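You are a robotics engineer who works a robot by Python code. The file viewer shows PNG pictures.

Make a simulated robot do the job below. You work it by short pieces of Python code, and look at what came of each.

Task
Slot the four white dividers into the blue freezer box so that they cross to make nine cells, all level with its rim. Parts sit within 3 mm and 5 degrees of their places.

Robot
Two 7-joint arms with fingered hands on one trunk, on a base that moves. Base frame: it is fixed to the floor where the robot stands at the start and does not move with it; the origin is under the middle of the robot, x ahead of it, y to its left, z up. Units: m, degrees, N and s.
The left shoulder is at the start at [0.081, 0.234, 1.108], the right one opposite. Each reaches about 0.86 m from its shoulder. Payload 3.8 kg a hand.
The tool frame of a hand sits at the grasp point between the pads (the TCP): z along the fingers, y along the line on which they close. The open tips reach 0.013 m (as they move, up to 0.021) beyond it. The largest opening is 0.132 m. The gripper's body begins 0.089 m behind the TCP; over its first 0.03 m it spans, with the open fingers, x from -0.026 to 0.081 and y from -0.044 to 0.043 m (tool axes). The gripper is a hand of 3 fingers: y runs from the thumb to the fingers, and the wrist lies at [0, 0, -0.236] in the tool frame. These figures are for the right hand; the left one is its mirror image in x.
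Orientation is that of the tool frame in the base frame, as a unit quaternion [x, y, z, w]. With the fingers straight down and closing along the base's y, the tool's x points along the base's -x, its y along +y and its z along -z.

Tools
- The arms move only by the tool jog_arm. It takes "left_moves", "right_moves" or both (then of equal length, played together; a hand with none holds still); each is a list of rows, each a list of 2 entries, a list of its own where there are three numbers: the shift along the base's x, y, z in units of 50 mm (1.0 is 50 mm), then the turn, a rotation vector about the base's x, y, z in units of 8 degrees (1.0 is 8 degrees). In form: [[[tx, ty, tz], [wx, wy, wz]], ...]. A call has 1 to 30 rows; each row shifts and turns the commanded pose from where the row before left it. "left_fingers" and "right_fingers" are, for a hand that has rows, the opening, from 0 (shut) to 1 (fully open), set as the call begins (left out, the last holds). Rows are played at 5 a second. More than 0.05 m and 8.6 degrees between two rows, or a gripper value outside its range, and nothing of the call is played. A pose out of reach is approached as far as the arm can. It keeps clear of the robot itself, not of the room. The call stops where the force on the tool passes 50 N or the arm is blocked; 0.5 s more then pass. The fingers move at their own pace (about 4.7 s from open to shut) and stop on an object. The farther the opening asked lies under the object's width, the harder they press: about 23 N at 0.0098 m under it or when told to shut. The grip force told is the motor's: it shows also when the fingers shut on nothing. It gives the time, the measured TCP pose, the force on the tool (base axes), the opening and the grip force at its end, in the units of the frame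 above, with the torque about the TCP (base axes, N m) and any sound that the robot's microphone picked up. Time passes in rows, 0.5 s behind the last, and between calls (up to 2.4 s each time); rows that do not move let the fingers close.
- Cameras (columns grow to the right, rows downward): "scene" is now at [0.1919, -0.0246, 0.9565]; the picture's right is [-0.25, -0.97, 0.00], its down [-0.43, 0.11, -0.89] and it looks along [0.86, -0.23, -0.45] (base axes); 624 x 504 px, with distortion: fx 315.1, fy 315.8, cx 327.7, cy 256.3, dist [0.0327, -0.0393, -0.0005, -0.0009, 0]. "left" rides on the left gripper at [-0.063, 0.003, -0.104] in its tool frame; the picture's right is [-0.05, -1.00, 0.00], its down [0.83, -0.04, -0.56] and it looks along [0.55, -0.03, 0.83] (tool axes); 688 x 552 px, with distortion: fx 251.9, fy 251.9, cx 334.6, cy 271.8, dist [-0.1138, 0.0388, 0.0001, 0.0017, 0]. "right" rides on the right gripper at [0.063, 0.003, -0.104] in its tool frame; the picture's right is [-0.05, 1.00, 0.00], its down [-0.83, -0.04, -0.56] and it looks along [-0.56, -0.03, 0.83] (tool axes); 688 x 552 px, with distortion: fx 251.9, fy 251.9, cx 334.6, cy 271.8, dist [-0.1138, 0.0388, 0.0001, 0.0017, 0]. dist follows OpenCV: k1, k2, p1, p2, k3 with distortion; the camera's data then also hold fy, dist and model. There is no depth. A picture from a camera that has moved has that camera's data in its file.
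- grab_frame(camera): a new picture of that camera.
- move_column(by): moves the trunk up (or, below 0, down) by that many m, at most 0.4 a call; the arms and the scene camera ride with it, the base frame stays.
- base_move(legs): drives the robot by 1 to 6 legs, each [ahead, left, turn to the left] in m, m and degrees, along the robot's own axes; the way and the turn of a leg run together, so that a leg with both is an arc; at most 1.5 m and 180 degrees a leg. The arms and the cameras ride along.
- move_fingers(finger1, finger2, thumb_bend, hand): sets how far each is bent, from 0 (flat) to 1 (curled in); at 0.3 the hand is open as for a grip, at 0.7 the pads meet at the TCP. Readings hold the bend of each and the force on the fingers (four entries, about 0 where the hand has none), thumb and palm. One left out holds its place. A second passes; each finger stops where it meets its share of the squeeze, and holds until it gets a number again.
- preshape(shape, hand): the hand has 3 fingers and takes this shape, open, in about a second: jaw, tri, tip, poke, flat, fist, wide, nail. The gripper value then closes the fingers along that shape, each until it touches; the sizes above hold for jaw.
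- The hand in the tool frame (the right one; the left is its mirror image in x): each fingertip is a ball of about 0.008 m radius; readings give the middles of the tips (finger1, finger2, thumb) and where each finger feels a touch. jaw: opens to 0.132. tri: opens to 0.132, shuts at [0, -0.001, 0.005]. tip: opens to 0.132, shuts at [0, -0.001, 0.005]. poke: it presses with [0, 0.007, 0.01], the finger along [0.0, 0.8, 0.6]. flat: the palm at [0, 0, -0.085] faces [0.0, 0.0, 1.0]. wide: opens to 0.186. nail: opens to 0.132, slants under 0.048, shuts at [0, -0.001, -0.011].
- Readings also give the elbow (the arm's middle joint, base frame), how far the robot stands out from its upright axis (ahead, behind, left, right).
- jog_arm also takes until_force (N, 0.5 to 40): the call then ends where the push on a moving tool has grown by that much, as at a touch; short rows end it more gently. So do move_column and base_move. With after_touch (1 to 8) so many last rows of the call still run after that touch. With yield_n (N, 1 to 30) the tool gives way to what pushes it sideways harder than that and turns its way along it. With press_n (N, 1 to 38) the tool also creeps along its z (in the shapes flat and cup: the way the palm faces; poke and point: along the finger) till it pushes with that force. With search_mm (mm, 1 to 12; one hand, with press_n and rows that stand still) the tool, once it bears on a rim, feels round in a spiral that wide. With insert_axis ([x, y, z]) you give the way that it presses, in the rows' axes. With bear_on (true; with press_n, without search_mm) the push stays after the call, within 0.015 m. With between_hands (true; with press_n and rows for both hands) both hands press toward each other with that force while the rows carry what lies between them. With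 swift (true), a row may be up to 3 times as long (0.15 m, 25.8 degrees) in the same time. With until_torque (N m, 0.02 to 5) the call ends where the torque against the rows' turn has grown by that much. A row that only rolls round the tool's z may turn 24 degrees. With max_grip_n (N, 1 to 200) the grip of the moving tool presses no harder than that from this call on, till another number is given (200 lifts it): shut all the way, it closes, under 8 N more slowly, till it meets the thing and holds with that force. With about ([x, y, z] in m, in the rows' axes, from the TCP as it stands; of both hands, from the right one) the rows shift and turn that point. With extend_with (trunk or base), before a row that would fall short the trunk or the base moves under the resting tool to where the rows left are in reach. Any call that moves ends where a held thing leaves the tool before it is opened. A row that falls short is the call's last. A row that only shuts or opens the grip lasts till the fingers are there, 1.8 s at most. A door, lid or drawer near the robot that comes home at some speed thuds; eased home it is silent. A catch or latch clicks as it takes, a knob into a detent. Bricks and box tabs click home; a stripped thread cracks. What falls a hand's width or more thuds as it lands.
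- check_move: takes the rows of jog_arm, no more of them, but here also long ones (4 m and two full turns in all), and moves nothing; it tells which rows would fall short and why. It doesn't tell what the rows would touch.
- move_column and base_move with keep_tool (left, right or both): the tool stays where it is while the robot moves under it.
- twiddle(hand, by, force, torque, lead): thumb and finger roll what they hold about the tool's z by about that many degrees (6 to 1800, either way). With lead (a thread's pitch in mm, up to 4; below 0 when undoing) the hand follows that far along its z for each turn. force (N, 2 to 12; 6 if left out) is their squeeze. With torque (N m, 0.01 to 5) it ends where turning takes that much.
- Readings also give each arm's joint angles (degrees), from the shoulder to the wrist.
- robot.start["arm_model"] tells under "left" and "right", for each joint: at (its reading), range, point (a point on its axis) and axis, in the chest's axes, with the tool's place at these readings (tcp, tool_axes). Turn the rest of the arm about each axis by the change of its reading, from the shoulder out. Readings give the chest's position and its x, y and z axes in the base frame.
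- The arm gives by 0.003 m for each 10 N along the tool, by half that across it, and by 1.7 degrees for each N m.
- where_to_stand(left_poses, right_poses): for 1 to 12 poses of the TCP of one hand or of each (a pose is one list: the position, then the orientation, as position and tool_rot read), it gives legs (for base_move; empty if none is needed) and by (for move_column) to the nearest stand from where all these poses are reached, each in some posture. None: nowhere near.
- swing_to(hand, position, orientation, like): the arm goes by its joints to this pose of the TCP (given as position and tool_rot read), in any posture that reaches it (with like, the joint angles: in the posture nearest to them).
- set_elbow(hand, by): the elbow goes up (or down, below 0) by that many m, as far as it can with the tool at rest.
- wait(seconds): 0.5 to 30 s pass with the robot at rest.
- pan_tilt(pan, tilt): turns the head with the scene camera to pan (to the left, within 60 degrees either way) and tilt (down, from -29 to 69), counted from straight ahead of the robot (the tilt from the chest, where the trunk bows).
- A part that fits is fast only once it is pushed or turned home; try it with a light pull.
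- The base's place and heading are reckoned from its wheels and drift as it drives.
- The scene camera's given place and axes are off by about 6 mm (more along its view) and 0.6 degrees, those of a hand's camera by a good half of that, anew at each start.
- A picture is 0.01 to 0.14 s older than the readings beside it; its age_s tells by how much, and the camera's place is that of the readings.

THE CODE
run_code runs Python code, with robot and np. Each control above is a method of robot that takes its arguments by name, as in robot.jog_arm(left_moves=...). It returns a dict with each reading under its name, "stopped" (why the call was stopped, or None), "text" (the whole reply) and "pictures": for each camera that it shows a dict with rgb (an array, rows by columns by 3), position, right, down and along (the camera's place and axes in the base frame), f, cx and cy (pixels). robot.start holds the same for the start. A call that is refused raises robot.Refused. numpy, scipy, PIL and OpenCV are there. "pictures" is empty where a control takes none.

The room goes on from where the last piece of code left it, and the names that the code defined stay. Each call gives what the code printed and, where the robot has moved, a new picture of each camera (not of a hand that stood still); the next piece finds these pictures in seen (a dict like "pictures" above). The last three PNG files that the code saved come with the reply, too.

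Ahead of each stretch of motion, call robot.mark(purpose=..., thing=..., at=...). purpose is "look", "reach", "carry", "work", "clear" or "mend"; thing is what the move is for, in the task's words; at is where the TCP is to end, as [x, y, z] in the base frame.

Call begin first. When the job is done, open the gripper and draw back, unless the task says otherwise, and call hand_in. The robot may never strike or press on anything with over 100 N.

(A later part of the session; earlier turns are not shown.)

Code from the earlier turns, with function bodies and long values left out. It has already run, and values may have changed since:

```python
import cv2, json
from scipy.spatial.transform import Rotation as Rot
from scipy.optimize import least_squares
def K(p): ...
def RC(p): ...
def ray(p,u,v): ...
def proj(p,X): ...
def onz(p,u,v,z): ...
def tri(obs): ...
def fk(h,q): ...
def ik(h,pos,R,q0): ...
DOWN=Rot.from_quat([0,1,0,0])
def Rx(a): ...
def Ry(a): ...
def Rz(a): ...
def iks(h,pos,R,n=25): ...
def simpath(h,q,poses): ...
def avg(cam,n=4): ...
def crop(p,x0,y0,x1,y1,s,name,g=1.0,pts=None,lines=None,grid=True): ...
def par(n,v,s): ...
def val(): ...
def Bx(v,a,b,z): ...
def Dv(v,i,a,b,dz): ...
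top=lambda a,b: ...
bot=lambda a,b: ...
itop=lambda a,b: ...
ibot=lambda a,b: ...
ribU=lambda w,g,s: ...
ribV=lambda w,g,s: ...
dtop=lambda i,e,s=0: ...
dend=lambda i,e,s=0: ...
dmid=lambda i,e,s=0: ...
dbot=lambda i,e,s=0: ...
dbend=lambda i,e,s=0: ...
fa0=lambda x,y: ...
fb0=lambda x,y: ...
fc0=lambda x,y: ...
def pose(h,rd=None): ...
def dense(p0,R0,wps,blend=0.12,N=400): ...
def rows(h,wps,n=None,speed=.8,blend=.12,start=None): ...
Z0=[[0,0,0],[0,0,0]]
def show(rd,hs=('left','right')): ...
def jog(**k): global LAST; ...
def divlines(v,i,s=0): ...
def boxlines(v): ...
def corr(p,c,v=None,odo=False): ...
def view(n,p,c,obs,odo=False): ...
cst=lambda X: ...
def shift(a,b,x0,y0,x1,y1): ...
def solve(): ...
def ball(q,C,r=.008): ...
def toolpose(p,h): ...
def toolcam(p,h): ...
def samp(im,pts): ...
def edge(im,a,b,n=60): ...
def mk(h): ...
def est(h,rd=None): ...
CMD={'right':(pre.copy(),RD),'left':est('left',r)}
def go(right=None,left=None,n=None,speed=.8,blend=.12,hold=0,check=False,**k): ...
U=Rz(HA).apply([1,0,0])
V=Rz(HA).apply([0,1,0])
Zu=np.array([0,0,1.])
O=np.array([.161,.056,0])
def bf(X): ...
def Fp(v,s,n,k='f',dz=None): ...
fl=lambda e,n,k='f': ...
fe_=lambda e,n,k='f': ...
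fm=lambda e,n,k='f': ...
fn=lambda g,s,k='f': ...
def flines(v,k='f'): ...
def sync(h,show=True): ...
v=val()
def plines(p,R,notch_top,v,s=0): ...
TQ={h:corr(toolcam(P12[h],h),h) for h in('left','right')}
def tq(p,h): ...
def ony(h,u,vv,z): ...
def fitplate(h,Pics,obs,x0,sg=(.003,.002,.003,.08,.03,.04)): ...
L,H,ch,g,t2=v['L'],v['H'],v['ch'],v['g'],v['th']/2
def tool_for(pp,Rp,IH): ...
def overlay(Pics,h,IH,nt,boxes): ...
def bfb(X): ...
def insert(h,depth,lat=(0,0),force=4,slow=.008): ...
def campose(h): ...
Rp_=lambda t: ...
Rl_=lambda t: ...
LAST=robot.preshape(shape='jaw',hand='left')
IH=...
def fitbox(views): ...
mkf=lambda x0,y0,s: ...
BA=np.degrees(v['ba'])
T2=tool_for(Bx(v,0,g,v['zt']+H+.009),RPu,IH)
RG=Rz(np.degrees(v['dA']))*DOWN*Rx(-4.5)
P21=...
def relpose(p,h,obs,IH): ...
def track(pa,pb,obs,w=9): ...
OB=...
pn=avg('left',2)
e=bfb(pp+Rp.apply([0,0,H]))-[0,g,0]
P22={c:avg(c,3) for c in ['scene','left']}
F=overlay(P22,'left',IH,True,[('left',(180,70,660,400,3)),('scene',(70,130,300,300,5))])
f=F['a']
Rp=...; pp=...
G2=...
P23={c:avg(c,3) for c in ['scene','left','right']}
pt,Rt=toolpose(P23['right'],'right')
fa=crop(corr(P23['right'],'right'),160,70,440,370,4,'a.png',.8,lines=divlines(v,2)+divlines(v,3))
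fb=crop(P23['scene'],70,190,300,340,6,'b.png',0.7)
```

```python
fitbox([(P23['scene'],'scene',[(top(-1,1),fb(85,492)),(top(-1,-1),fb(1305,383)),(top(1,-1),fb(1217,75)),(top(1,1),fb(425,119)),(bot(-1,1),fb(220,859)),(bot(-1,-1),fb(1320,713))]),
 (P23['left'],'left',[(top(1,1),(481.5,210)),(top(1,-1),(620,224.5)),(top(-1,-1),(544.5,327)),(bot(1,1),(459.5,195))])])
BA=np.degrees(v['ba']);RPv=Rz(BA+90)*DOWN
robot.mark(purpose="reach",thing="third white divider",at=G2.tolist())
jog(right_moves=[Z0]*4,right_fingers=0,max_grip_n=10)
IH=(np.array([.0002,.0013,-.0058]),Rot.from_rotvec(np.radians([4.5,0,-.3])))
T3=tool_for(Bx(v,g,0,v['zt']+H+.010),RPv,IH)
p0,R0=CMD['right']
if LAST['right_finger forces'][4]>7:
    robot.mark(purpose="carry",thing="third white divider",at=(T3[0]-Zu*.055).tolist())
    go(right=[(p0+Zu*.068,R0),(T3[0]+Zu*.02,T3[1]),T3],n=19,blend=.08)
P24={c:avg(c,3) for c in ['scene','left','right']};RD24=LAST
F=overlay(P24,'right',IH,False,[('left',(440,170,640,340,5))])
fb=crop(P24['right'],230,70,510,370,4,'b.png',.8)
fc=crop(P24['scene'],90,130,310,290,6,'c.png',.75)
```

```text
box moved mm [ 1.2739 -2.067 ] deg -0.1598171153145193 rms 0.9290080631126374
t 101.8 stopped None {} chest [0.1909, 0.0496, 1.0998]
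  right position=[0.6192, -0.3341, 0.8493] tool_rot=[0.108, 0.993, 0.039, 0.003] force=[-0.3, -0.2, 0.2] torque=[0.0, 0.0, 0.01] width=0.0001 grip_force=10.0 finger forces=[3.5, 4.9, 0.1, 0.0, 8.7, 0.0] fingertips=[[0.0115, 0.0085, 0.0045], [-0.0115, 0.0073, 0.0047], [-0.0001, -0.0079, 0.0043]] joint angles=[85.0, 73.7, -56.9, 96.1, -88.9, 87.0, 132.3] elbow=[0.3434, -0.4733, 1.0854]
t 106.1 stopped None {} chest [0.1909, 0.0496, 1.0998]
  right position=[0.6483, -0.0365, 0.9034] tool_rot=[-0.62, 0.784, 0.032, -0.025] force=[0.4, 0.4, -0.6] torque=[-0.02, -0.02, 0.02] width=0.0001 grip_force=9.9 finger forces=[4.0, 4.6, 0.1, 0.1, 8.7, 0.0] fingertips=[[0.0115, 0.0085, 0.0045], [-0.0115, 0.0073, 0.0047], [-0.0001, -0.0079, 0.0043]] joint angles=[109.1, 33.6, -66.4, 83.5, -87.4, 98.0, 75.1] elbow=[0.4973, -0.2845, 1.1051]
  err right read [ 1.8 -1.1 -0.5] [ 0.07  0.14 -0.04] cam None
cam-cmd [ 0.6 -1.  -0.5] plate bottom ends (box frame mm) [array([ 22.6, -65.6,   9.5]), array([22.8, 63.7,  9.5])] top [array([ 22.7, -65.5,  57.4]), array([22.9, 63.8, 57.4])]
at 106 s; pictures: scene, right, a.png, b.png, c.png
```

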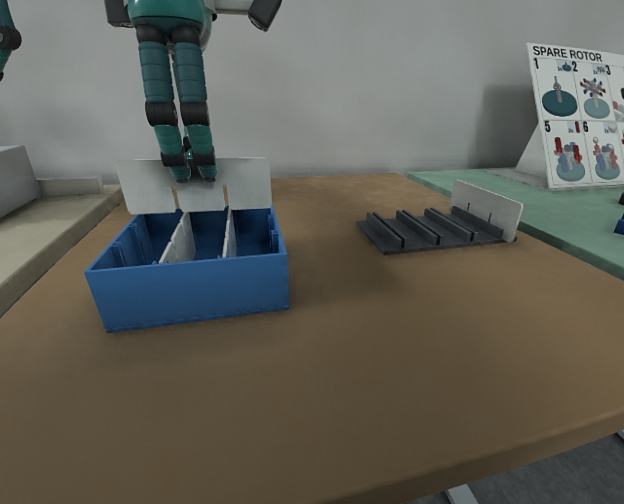

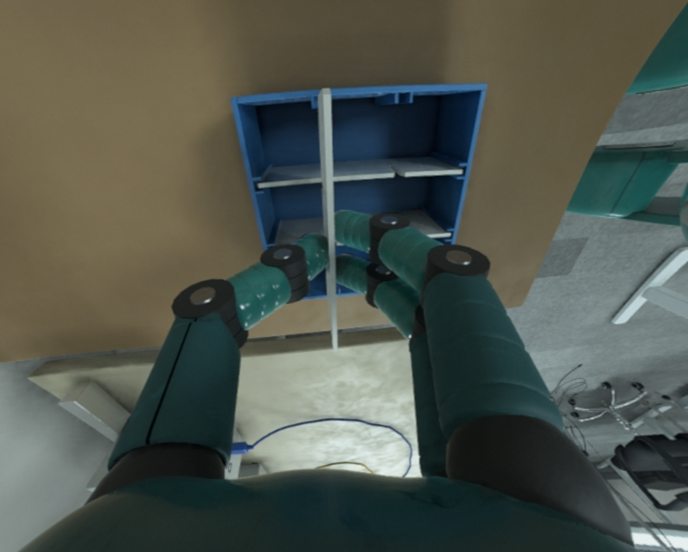

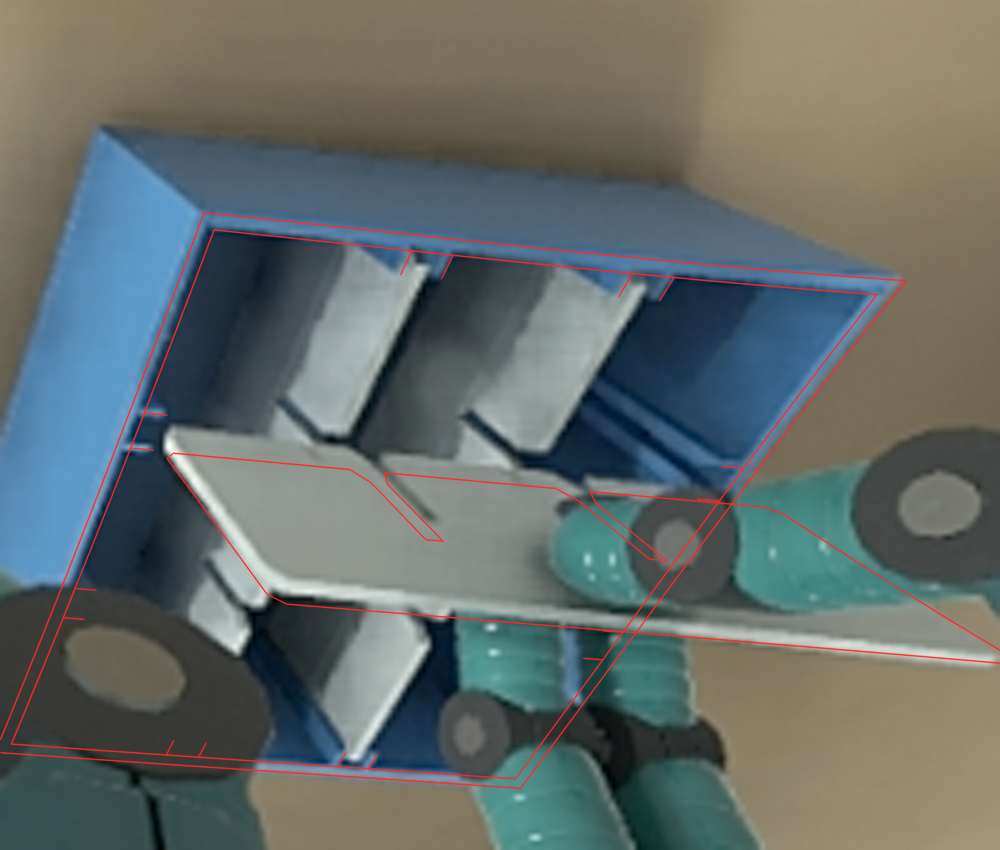

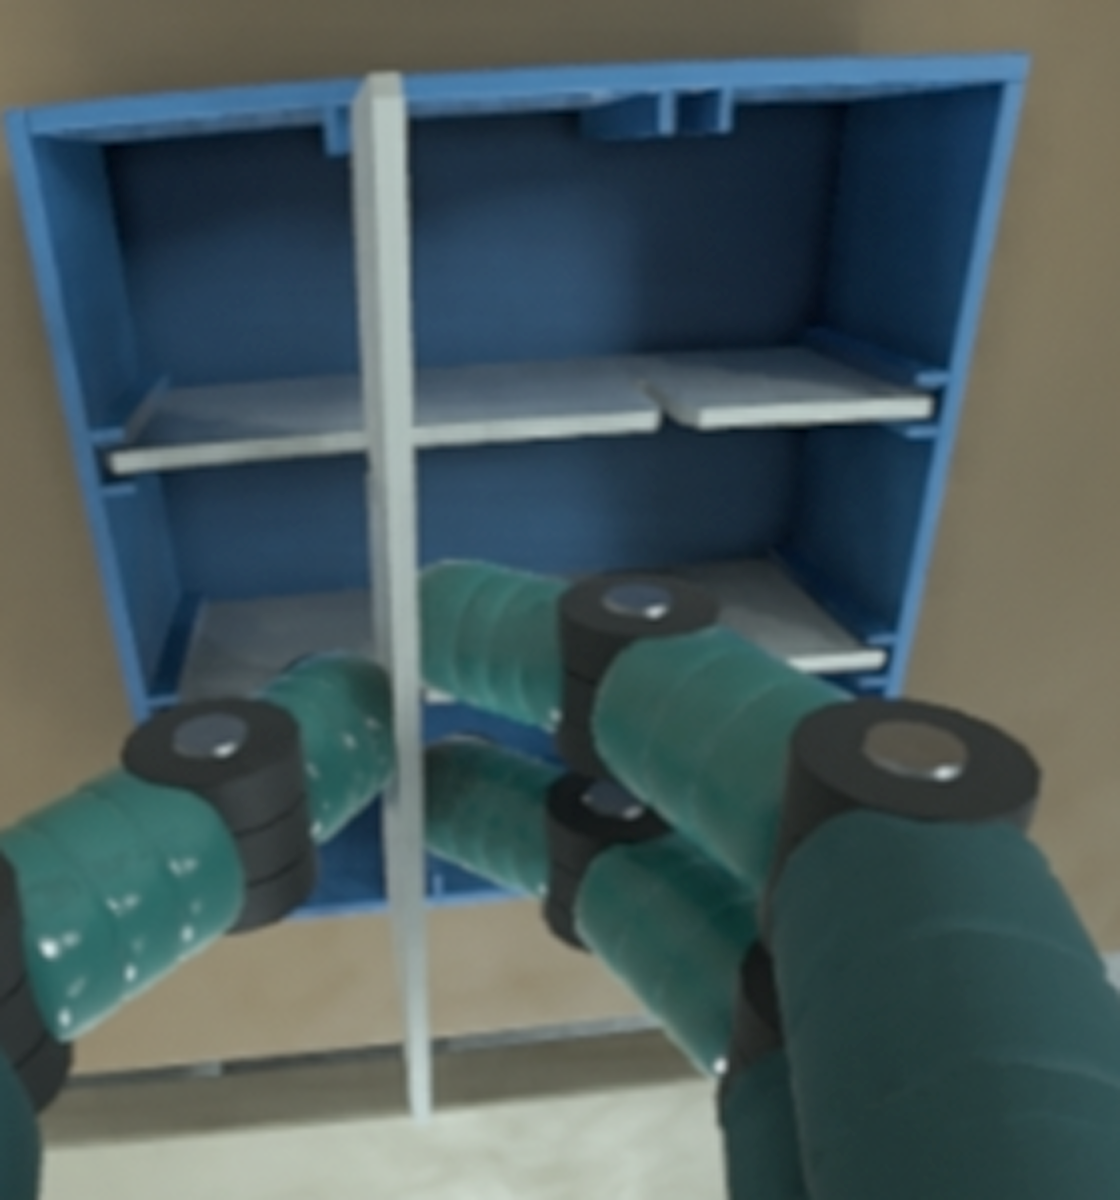

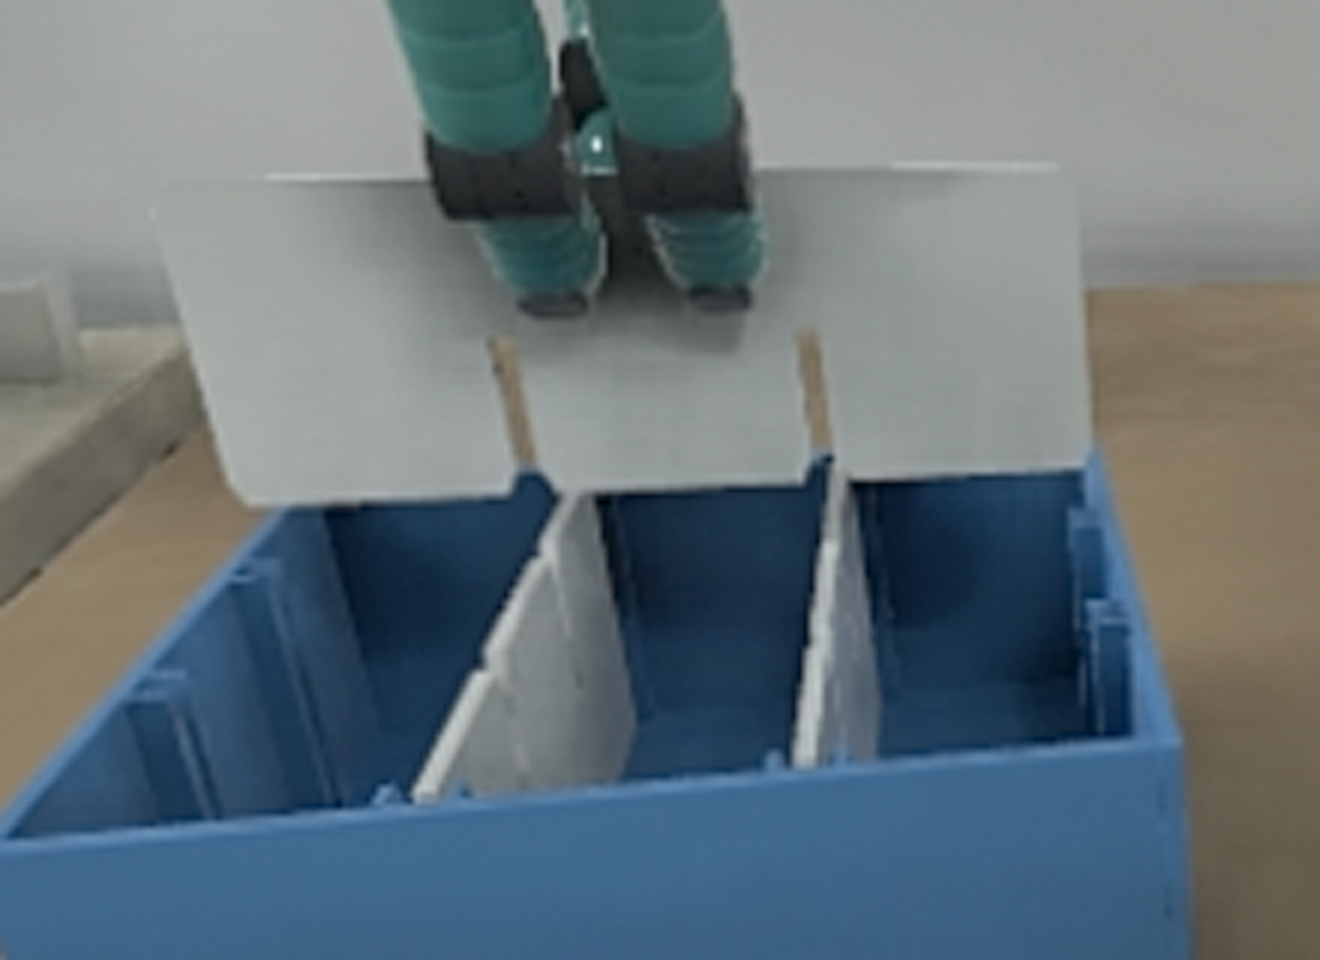

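```python
f=F['a']
IH=fitplate('right',P24,{'right':[([L,0,ch],fb(385,72),.4),([L-ch,0,0],fb(387,95),.6),([-L+ch,0,0],fb(420,1117),.5),([L,-t2,H-ch],fb(353,100),.5)],
 'left':[([-L+ch/2,-t2,H-ch/2],f(170,424),.7),([-L+ch/2,t2,ch/2],f(273,593),.8),([-g+.0037,-t2,H],f(380,453),.7),([g+.0037,-t2,H],f(586,477),.7),([-g,-t2,H/2],f(436,519),.8)],
 'scene':[([-L+ch,t2,H],fc(250,506),.6),([L-ch/2,t2,H-ch/2],fc(1090,463),.7),([L-ch,0,0],fc(1058,166),.7),([-g,t2,H/2],fc(502,338),.6),([g,t2,H/2],fc(807,328),.6),([-g-.0037,t2,H],fc(510,496),.6),([g-.0037,t2,H],fc(804,484),.6)]},[0,.0013,-.0058,.1,0,0])
OB=[(top(1,-1),fb(4,110)),(top(-1,-1),fb(1031,54)),(ribV(-1,1,1),fb(329,153)),(ribV(-1,-1,1),fb(665,135)),(ribV(-1,-1,-1),fb(726,131)),(ribU(1,-1,-1),fb(123,436)),(ribU(1,-1,1),fb(133,489)),(ribU(-1,-1,-1),fb(917,378)),(ribU(-1,-1,1),fb(906,432)),(ribU(-1,1,-1),fb(867,638)),(ribU(-1,1,1),fb(858,681)),(ribV(1,1,-1),fb(438,876))]
pp,Rp=relpose(P24['right'],'right',OB,IH)
print('turn needed',np.degrees((RPv*Rp.inv()).as_rotvec()))
```

```text
plate in tool mm [ 0.5  1.8 -4.2] deg [ 5.08 -0.23  1.51] sd [0.1 0.2 0.4] [0.32 0.19 0.14] offs [ 1.6  0.6 -0.2  0.3  1.2  1.2]
{'right': [[-0.0, -0.6], [0.2, 1.2], [-0.0, 0.1], [-0.2, 0.4]], 'left': [[0.3, 1.2], [-0.2, -1.5], [0.7, 0.1], [-0.2, 0.2], [-0.5, 0.2]], 'scene': [[0.1, 0.1], [-0.1, -0.3], [0.4, -0.1], [0.0, 0.5], [0.1, 0.6], [-0.2, -0.3], [0.0, -0.5]]}
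shift [ 1.9  0.1 -0.2] [ 0.13  0.05 -0.1 ] res px [-0.8  0.5 -0.4  0.2  1.1 -0.4 -0.4 -0.5 -0.8 -0.1  0.2 -0.5  0.4 -0.  -0.1  0.3  0.3  0.2  0.3  0.6  0.6  0.3 -0.1 -0.4]
bottom [array([ 22.1, -65.1,   7.5]), array([26.6, 64.1,  8. ])] top [array([ 21.8, -65.3,  55.4]), array([26.3, 64. , 55.9])]
turn needed [-0.1432  0.4279  1.9853]
at 106 s; pictures: none, as the robot has not moved
```

```python
def correct(h,pp,Rp,target,Rt_,IH,n=3):
    cur=tool_for(pp,Rp,IH);des=tool_for(target,Rt_,IH)
    go(**{h:[(CMD[h][0]+des[0]-cur[0],des[1]*cur[1].inv()*CMD[h][1])]},n=n);return cur,des
def track(pa,pb,obs,h,cur,des,w=7):
    ga,gb=[np.ascontiguousarray(p['rgb'][...,2]) for p in(pa,pb)];X=np.array([o[0](v) for o in obs]);u0=np.array([o[1] for o in obs],np.float32)
    u1=(u0+proj(TQ[h],des[1].inv().apply(X-des[0]))-proj(TQ[h],cur[1].inv().apply(X-cur[0]))).astype(np.float32)
    n,st,er=cv2.calcOpticalFlowPyrLK(ga,gb,u0.reshape(-1,1,2),u1.copy().reshape(-1,1,2),winSize=(2*w+1,2*w+1),maxLevel=0,flags=cv2.OPTFLOW_USE_INITIAL_FLOW)
    d=n[:,0]-u1;ok=np.linalg.norm(d-np.median(d,0),axis=1)<3
    return [(o[0],u[0]) for o,u,s,k in zip(obs,n,st,ok) if s and k]
robot.mark(purpose="carry",thing="third white divider",at=(T3[0]-Zu*.055).tolist())
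cur,des=correct('right',pp,Rp,Bx(v,g,0,v['zt']+H+.004),RPv,IH)
P25={c:avg(c,2) for c in ['scene','left','right']}
OB2=track(P24['right'],P25['right'],OB,'right',cur,des);pp,Rp=relpose(P25['right'],'right',OB2,IH)
crop(P25['left'],440,170,640,340,5,'a.png',.75)
crop(tq(P25['right'],'right'),220,60,510,370,4,'b.png',.8,pts=[o[1] for o in OB2],lines=plines(*IH,False,v))
crop(P25['scene'],90,130,310,290,6,'c.png',.75)
```

```text
t 107.0 stopped None {} chest [0.1909, 0.0496, 1.0998]
  right position=[0.6472, -0.0336, 0.8992] tool_rot=[-0.635, 0.772, 0.029, -0.028] force=[0.0, 1.2, -0.4] torque=[0.02, 0.03, -0.02] width=0.0001 grip_force=9.5 finger forces=[4.4, 4.7, 0.1, 0.0, 9.1, 0.1] fingertips=[[0.0115, 0.0085, 0.0045], [-0.0115, 0.0073, 0.0047], [-0.0001, -0.0079, 0.0043]] joint angles=[109.0, 33.0, -66.8, 83.2, -87.6, 98.1, 73.2] elbow=[0.4999, -0.2809, 1.1045]
  err right read [ 2.5  0.7 -1. ] [-0.18 -0.25  0.19] cam None
shift [ 2.  -0.8  0.6] [ 0.16  0.03 -0.69] res px [-0.3  1.1 -0.4  0.5  0.6 -1.5 -0.2 -1.4 -0.8 -0.5  0.6 -0.4  0.3  0.5  0.2  0.4  0.2  0.4  0.6  0.6 -0.8  0.6]
bottom [array([ 21.9, -63.9,   4.2]), array([22.3, 65.4,  4. ])] top [array([ 21.6, -63.8,  52.1]), array([22. , 65.5, 51.9])]
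at 107 s; pictures: scene, right, a.png, b.png, c.png
```

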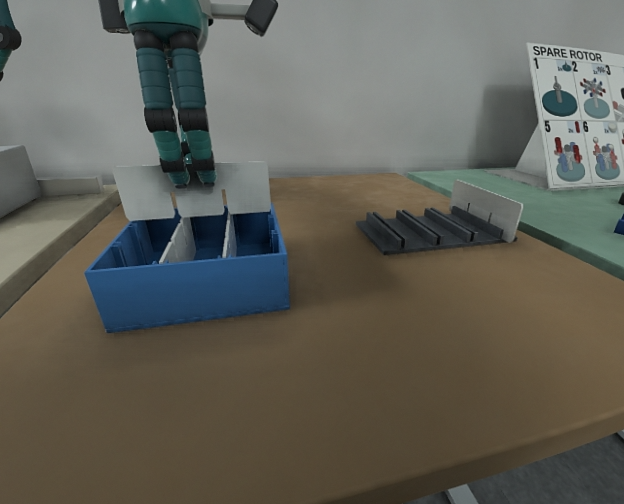

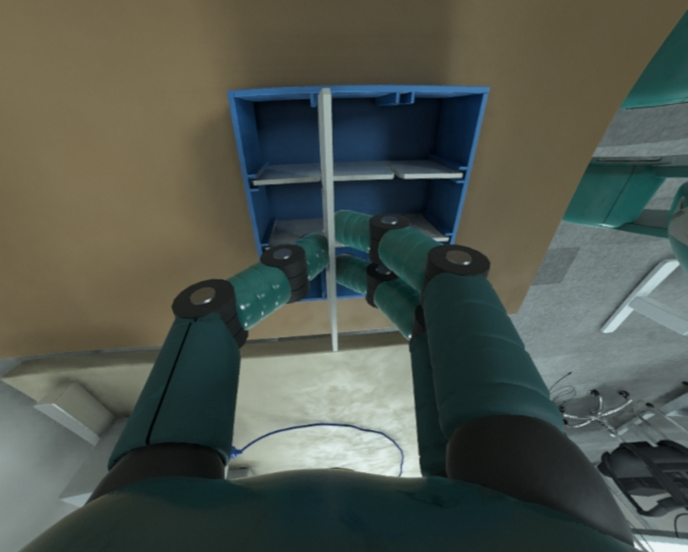

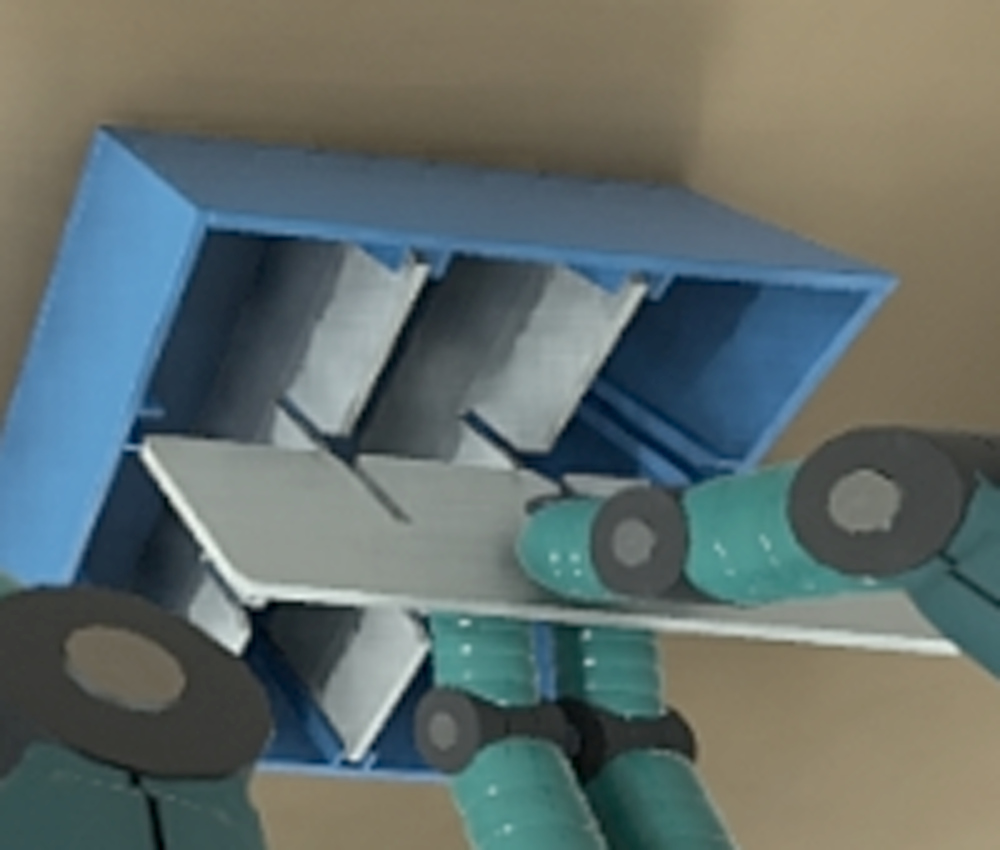

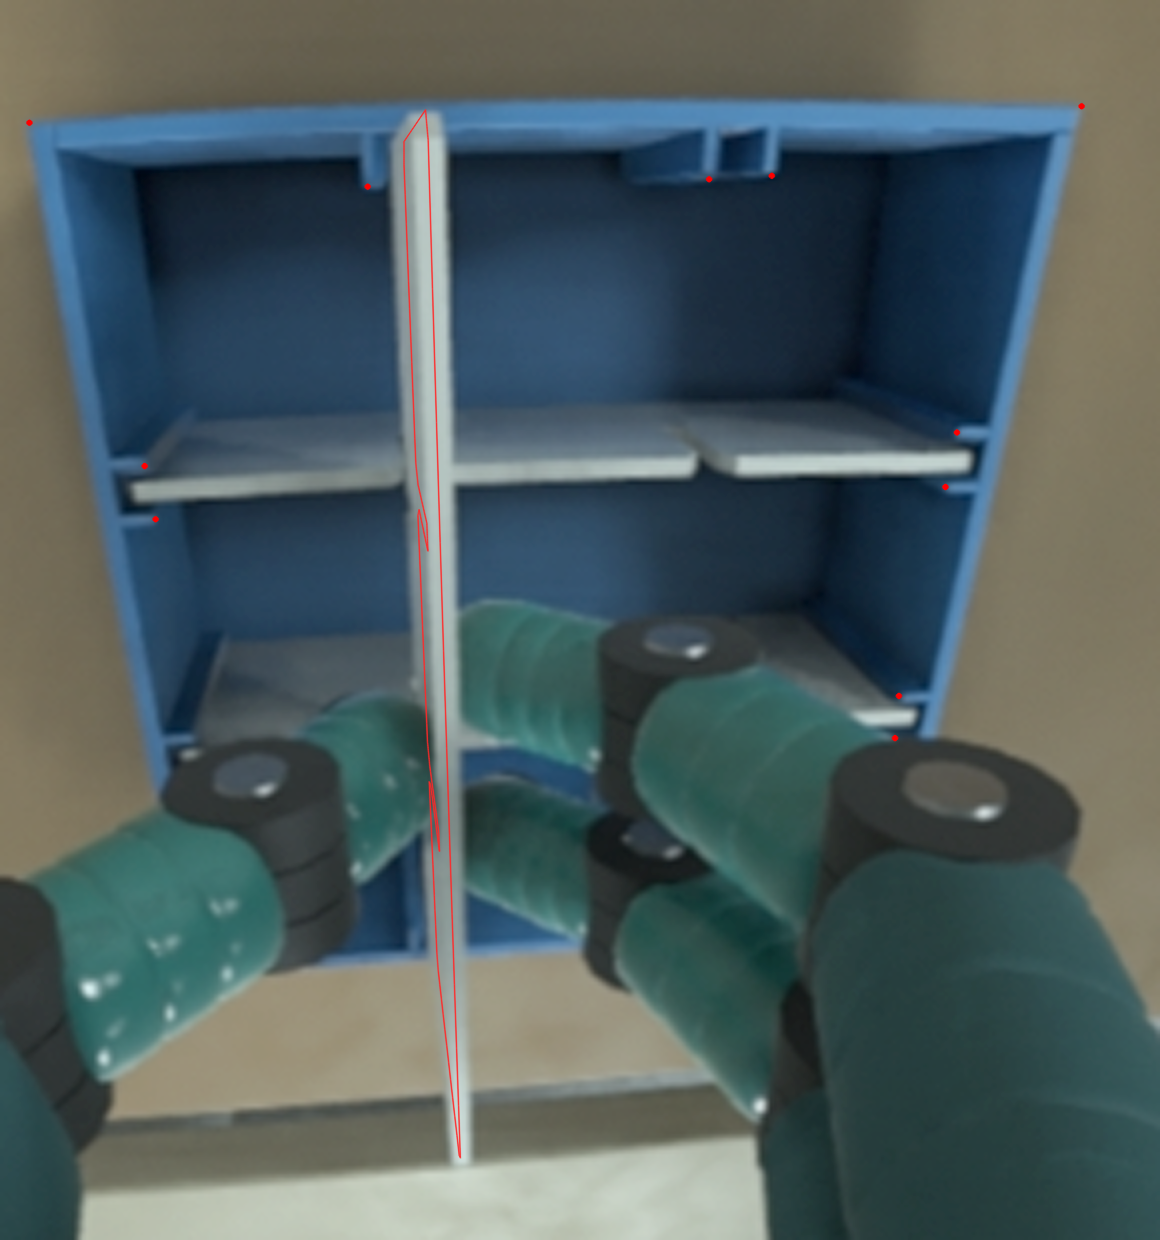

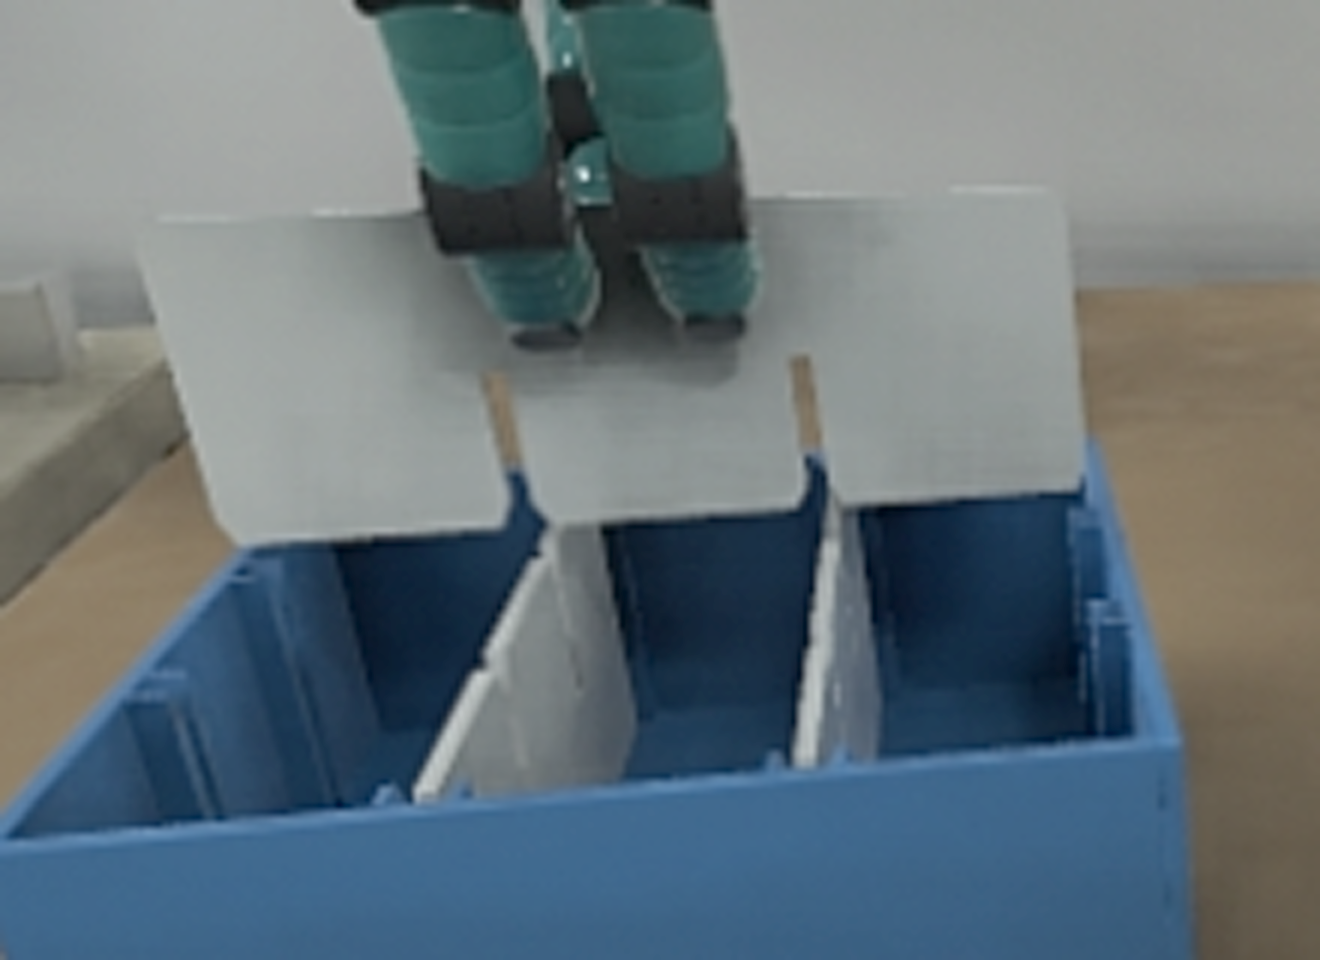

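```python
robot.mark(purpose="carry",thing="third white divider",at=(CMD['right'][0]-Zu*.049).tolist())
insert('right',.049,(0,-.0009),force=3.5)
print(LAST.get('right_touch'))
P26={c:avg(c,2) for c in ['scene','left','right']}
F=overlay(P26,'right',IH,False,[('left',(440,170,640,340,5))])
fb=crop(P26['right'],150,50,630,390,3,'b.png',.8)
crop(P26['scene'],90,150,310,300,6,'c.png',.75)
```

```text
every row is in reach
t 111.0 stopped None {} chest [0.1909, 0.0496, 1.0998]
  right position=[0.6459, -0.0354, 0.8512] tool_rot=[-0.635, 0.771, 0.029, -0.028] force=[-0.4, -0.5, 0.4] torque=[0.04, 0.03, 0.0] width=0.0001 grip_force=10.0 finger forces=[4.6, 4.6, 0.1, 0.0, 9.3, 0.0] fingertips=[[0.0115, 0.0085, 0.0045], [-0.0115, 0.0073, 0.0047], [-0.0001, -0.0079, 0.0043]] joint angles=[104.9, 32.4, -69.3, 83.7, -91.2, 94.1, 72.7] elbow=[0.4954, -0.2846, 1.0779]
[[0.012, 0.0017, 0.0036], [-0.0105, 0.0014, 0.0049], [-0.0001, -0.0006, 0.0042]]
cam-cmd [ 0.1 -0.1 -1.3] plate bottom ends (box frame mm) [array([ 20.3, -65.5, -45.3]), array([ 19.3,  63.8, -45.9])] top [array([ 20. , -65.3,   2.6]), array([19., 64.,  2.])]
at 111 s; pictures: scene, right, a.png, b.png, c.png
```

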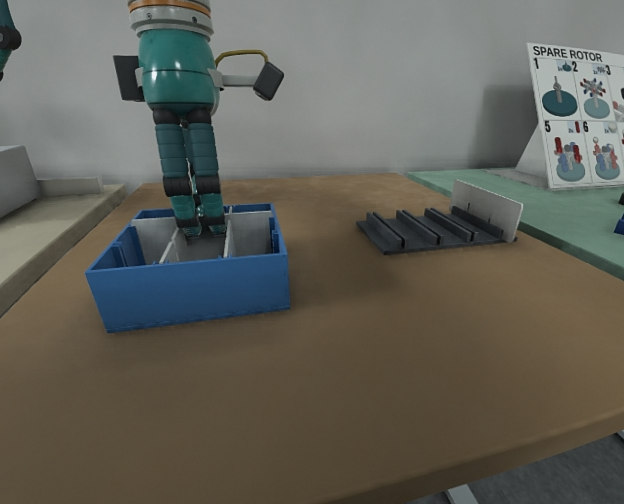

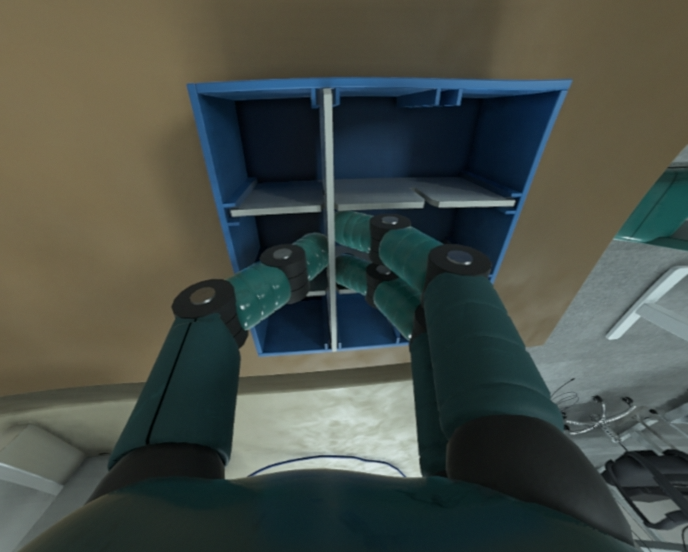

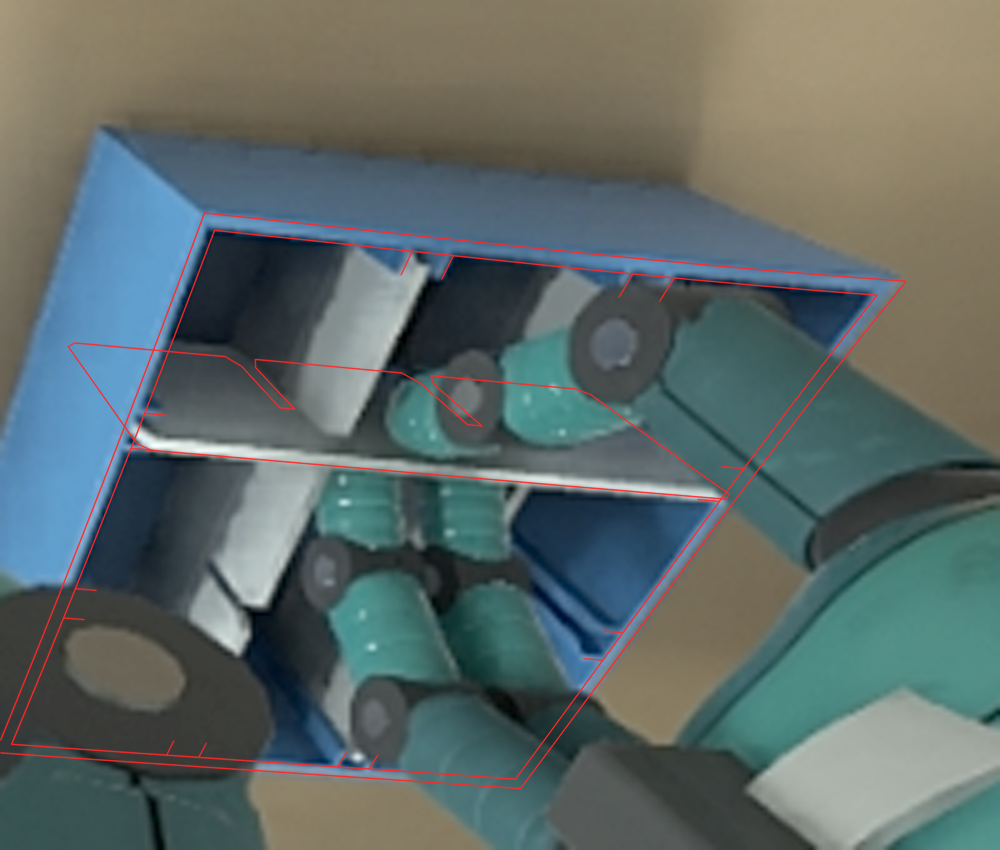

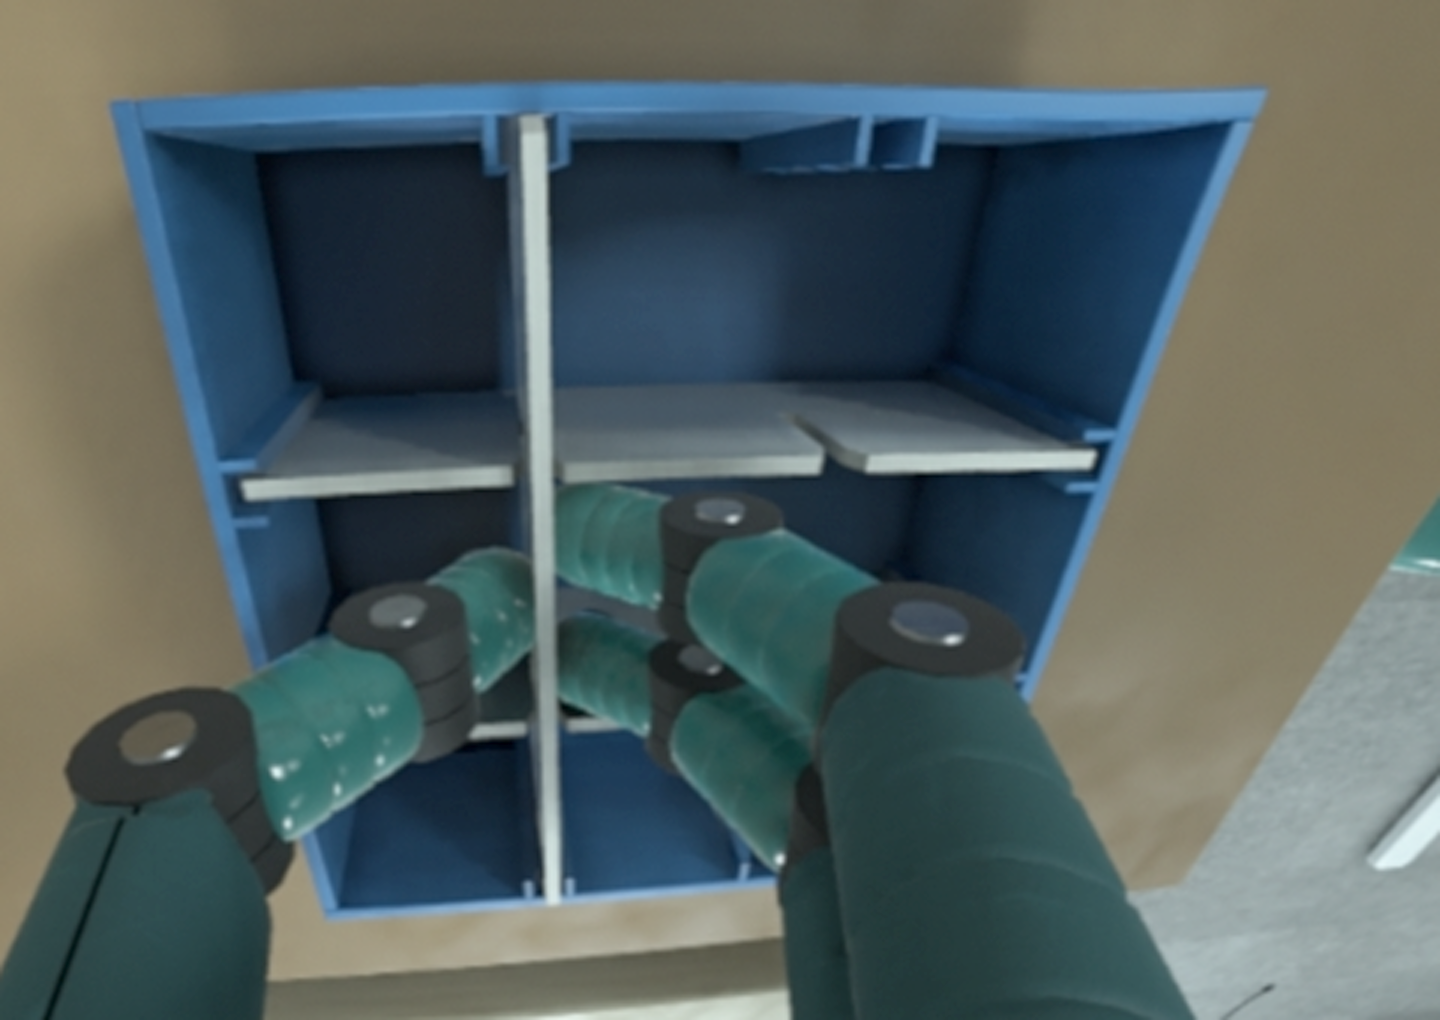

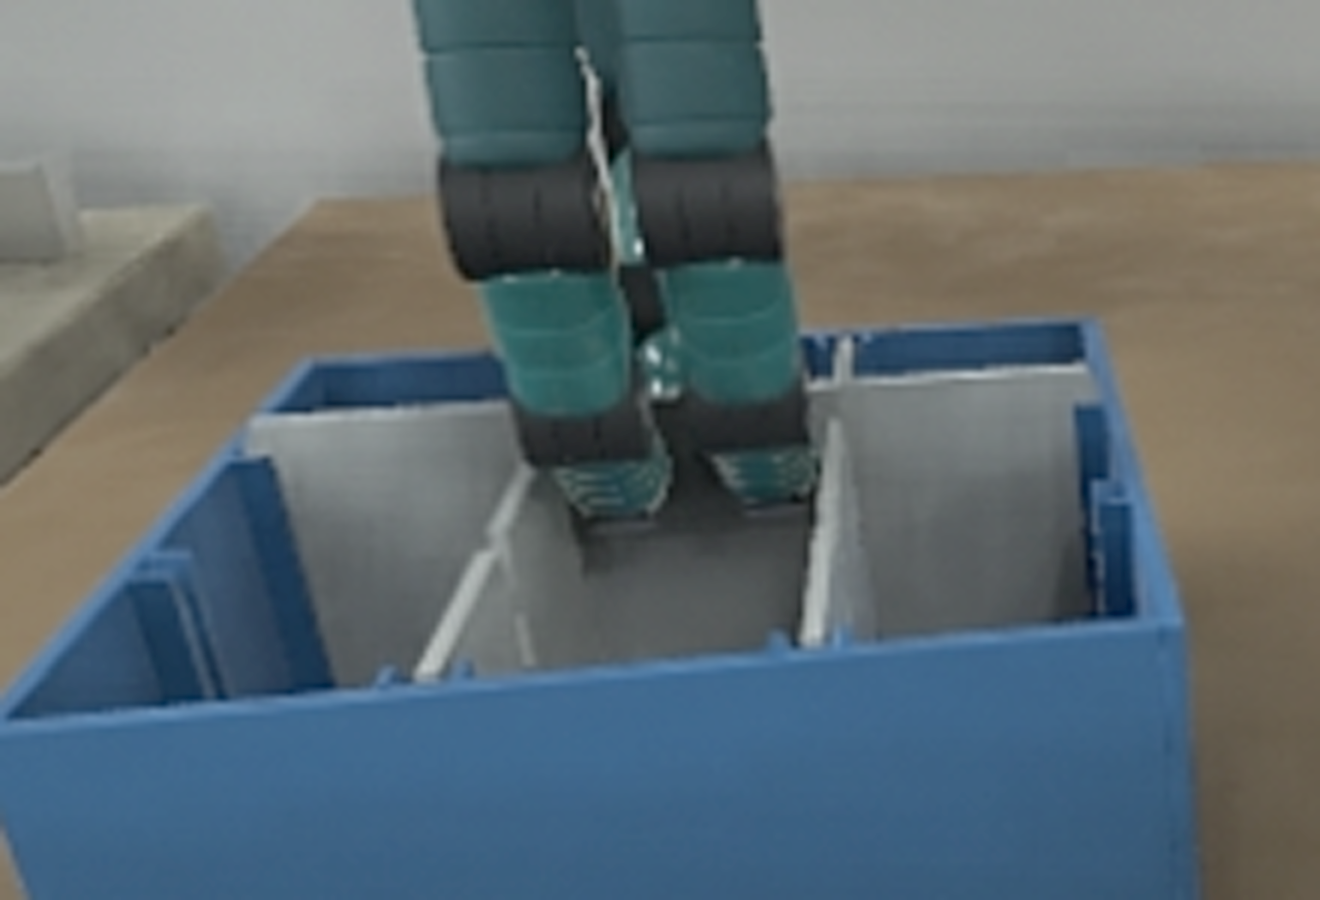

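```python
p0,R0=CMD['right'];C3=CMD['right'];IH3=IH
robot.mark(purpose="clear",thing="third white divider",at=(p0+Zu*.045).tolist())
jog(right_moves=[Z0],right_fingers=.105)
P27=avg('right',2)
G3=Dv(v,3,0,-.0005,-.006)
robot.mark(purpose="reach",thing="fourth white divider",at=G3.tolist())
if LAST['right_width']>.009:
    go(right=[(p0+Zu*.05,R0),(G3+Zu*.06,RG),(G3+Zu*.03,RG)],n=18,blend=.1)
    e0=campose('right')[0]-CMD['right'][0];print(e0)
    go(right=[(G3-e0*.5,RG)],n=5)
P28={c:avg(c,3) for c in ['scene','left','right']};RD28=LAST
pt,Rt=toolpose(P28['right'],'right');print('plate in tool',Rt.inv().apply(Dv(v,3,0,0,0)-pt)*1000)
fa=crop(P27,150,50,630,390,3,'a.png',.8)
fb=crop(P28['scene'],70,190,300,340,6,'b.png',0.7)
```

```text
t 112.2 stopped None {} chest [0.1909, 0.0496, 1.0998]
  right position=[0.6458, -0.0355, 0.8512] tool_rot=[-0.635, 0.771, 0.029, -0.028] force=[1.0, 0.5, -0.2] torque=[0.01, -0.01, -0.01] width=0.0128 grip_force=0.0 finger forces=[0.1, 0.1, 0.0, 0.0, 0.1, 0.0] fingertips=[[0.0122, 0.0151, 0.0043], [-0.0122, 0.0151, 0.0061], [-0.0002, -0.0157, 0.0038]] joint angles=[104.9, 32.4, -69.3, 83.7, -91.2, 94.1, 72.7] elbow=[0.4954, -0.2846, 1.0779]
t 116.3 stopped None {} chest [0.1908, 0.0496, 1.0999]
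  right position=[0.6082, -0.3756, 0.8773] tool_rot=[0.105, 0.994, 0.041, 0.002] force=[0.1, -1.0, 0.4] torque=[-0.01, -0.04, -0.02] width=0.0129 grip_force=0.0 finger forces=[0.0, 0.0, 0.1, 0.1, 0.0, 0.0] fingertips=[[0.0122, 0.0151, 0.0043], [-0.0122, 0.0151, 0.0061], [-0.0002, -0.0157, 0.0038]] joint angles=[87.9, 80.0, -59.2, 94.2, -83.6, 87.1, 125.5] elbow=[0.319, -0.4865, 1.1148]
  err right read [-0.5  1.2 -1.2] [0.25 0.22 0.41] cam None
[-0.0013  0.0009 -0.0014]
t 117.6 stopped None {} chest [0.191, 0.0496, 1.0998]
  right position=[0.6099, -0.3771, 0.8496] tool_rot=[0.105, 0.994, 0.041, 0.002] force=[-0.2, -0.1, 0.7] torque=[0.06, -0.02, 0.01] width=0.0129 grip_force=0.0 finger forces=[0.0, 0.1, 0.1, 0.0, 0.1, 0.1] fingertips=[[0.0122, 0.0151, 0.0043], [-0.0122, 0.0151, 0.0061], [-0.0002, -0.0157, 0.0038]] joint angles=[85.3, 78.9, -60.1, 93.5, -85.4, 84.1, 124.9] elbow=[0.3207, -0.4852, 1.1023]
  err right read [0.6 0.1 0.4] [0.25 0.22 0.41] cam None
plate in tool [-0.1725  0.8184 -5.7195]
at 118 s; pictures: scene, right, a.png, b.png
```

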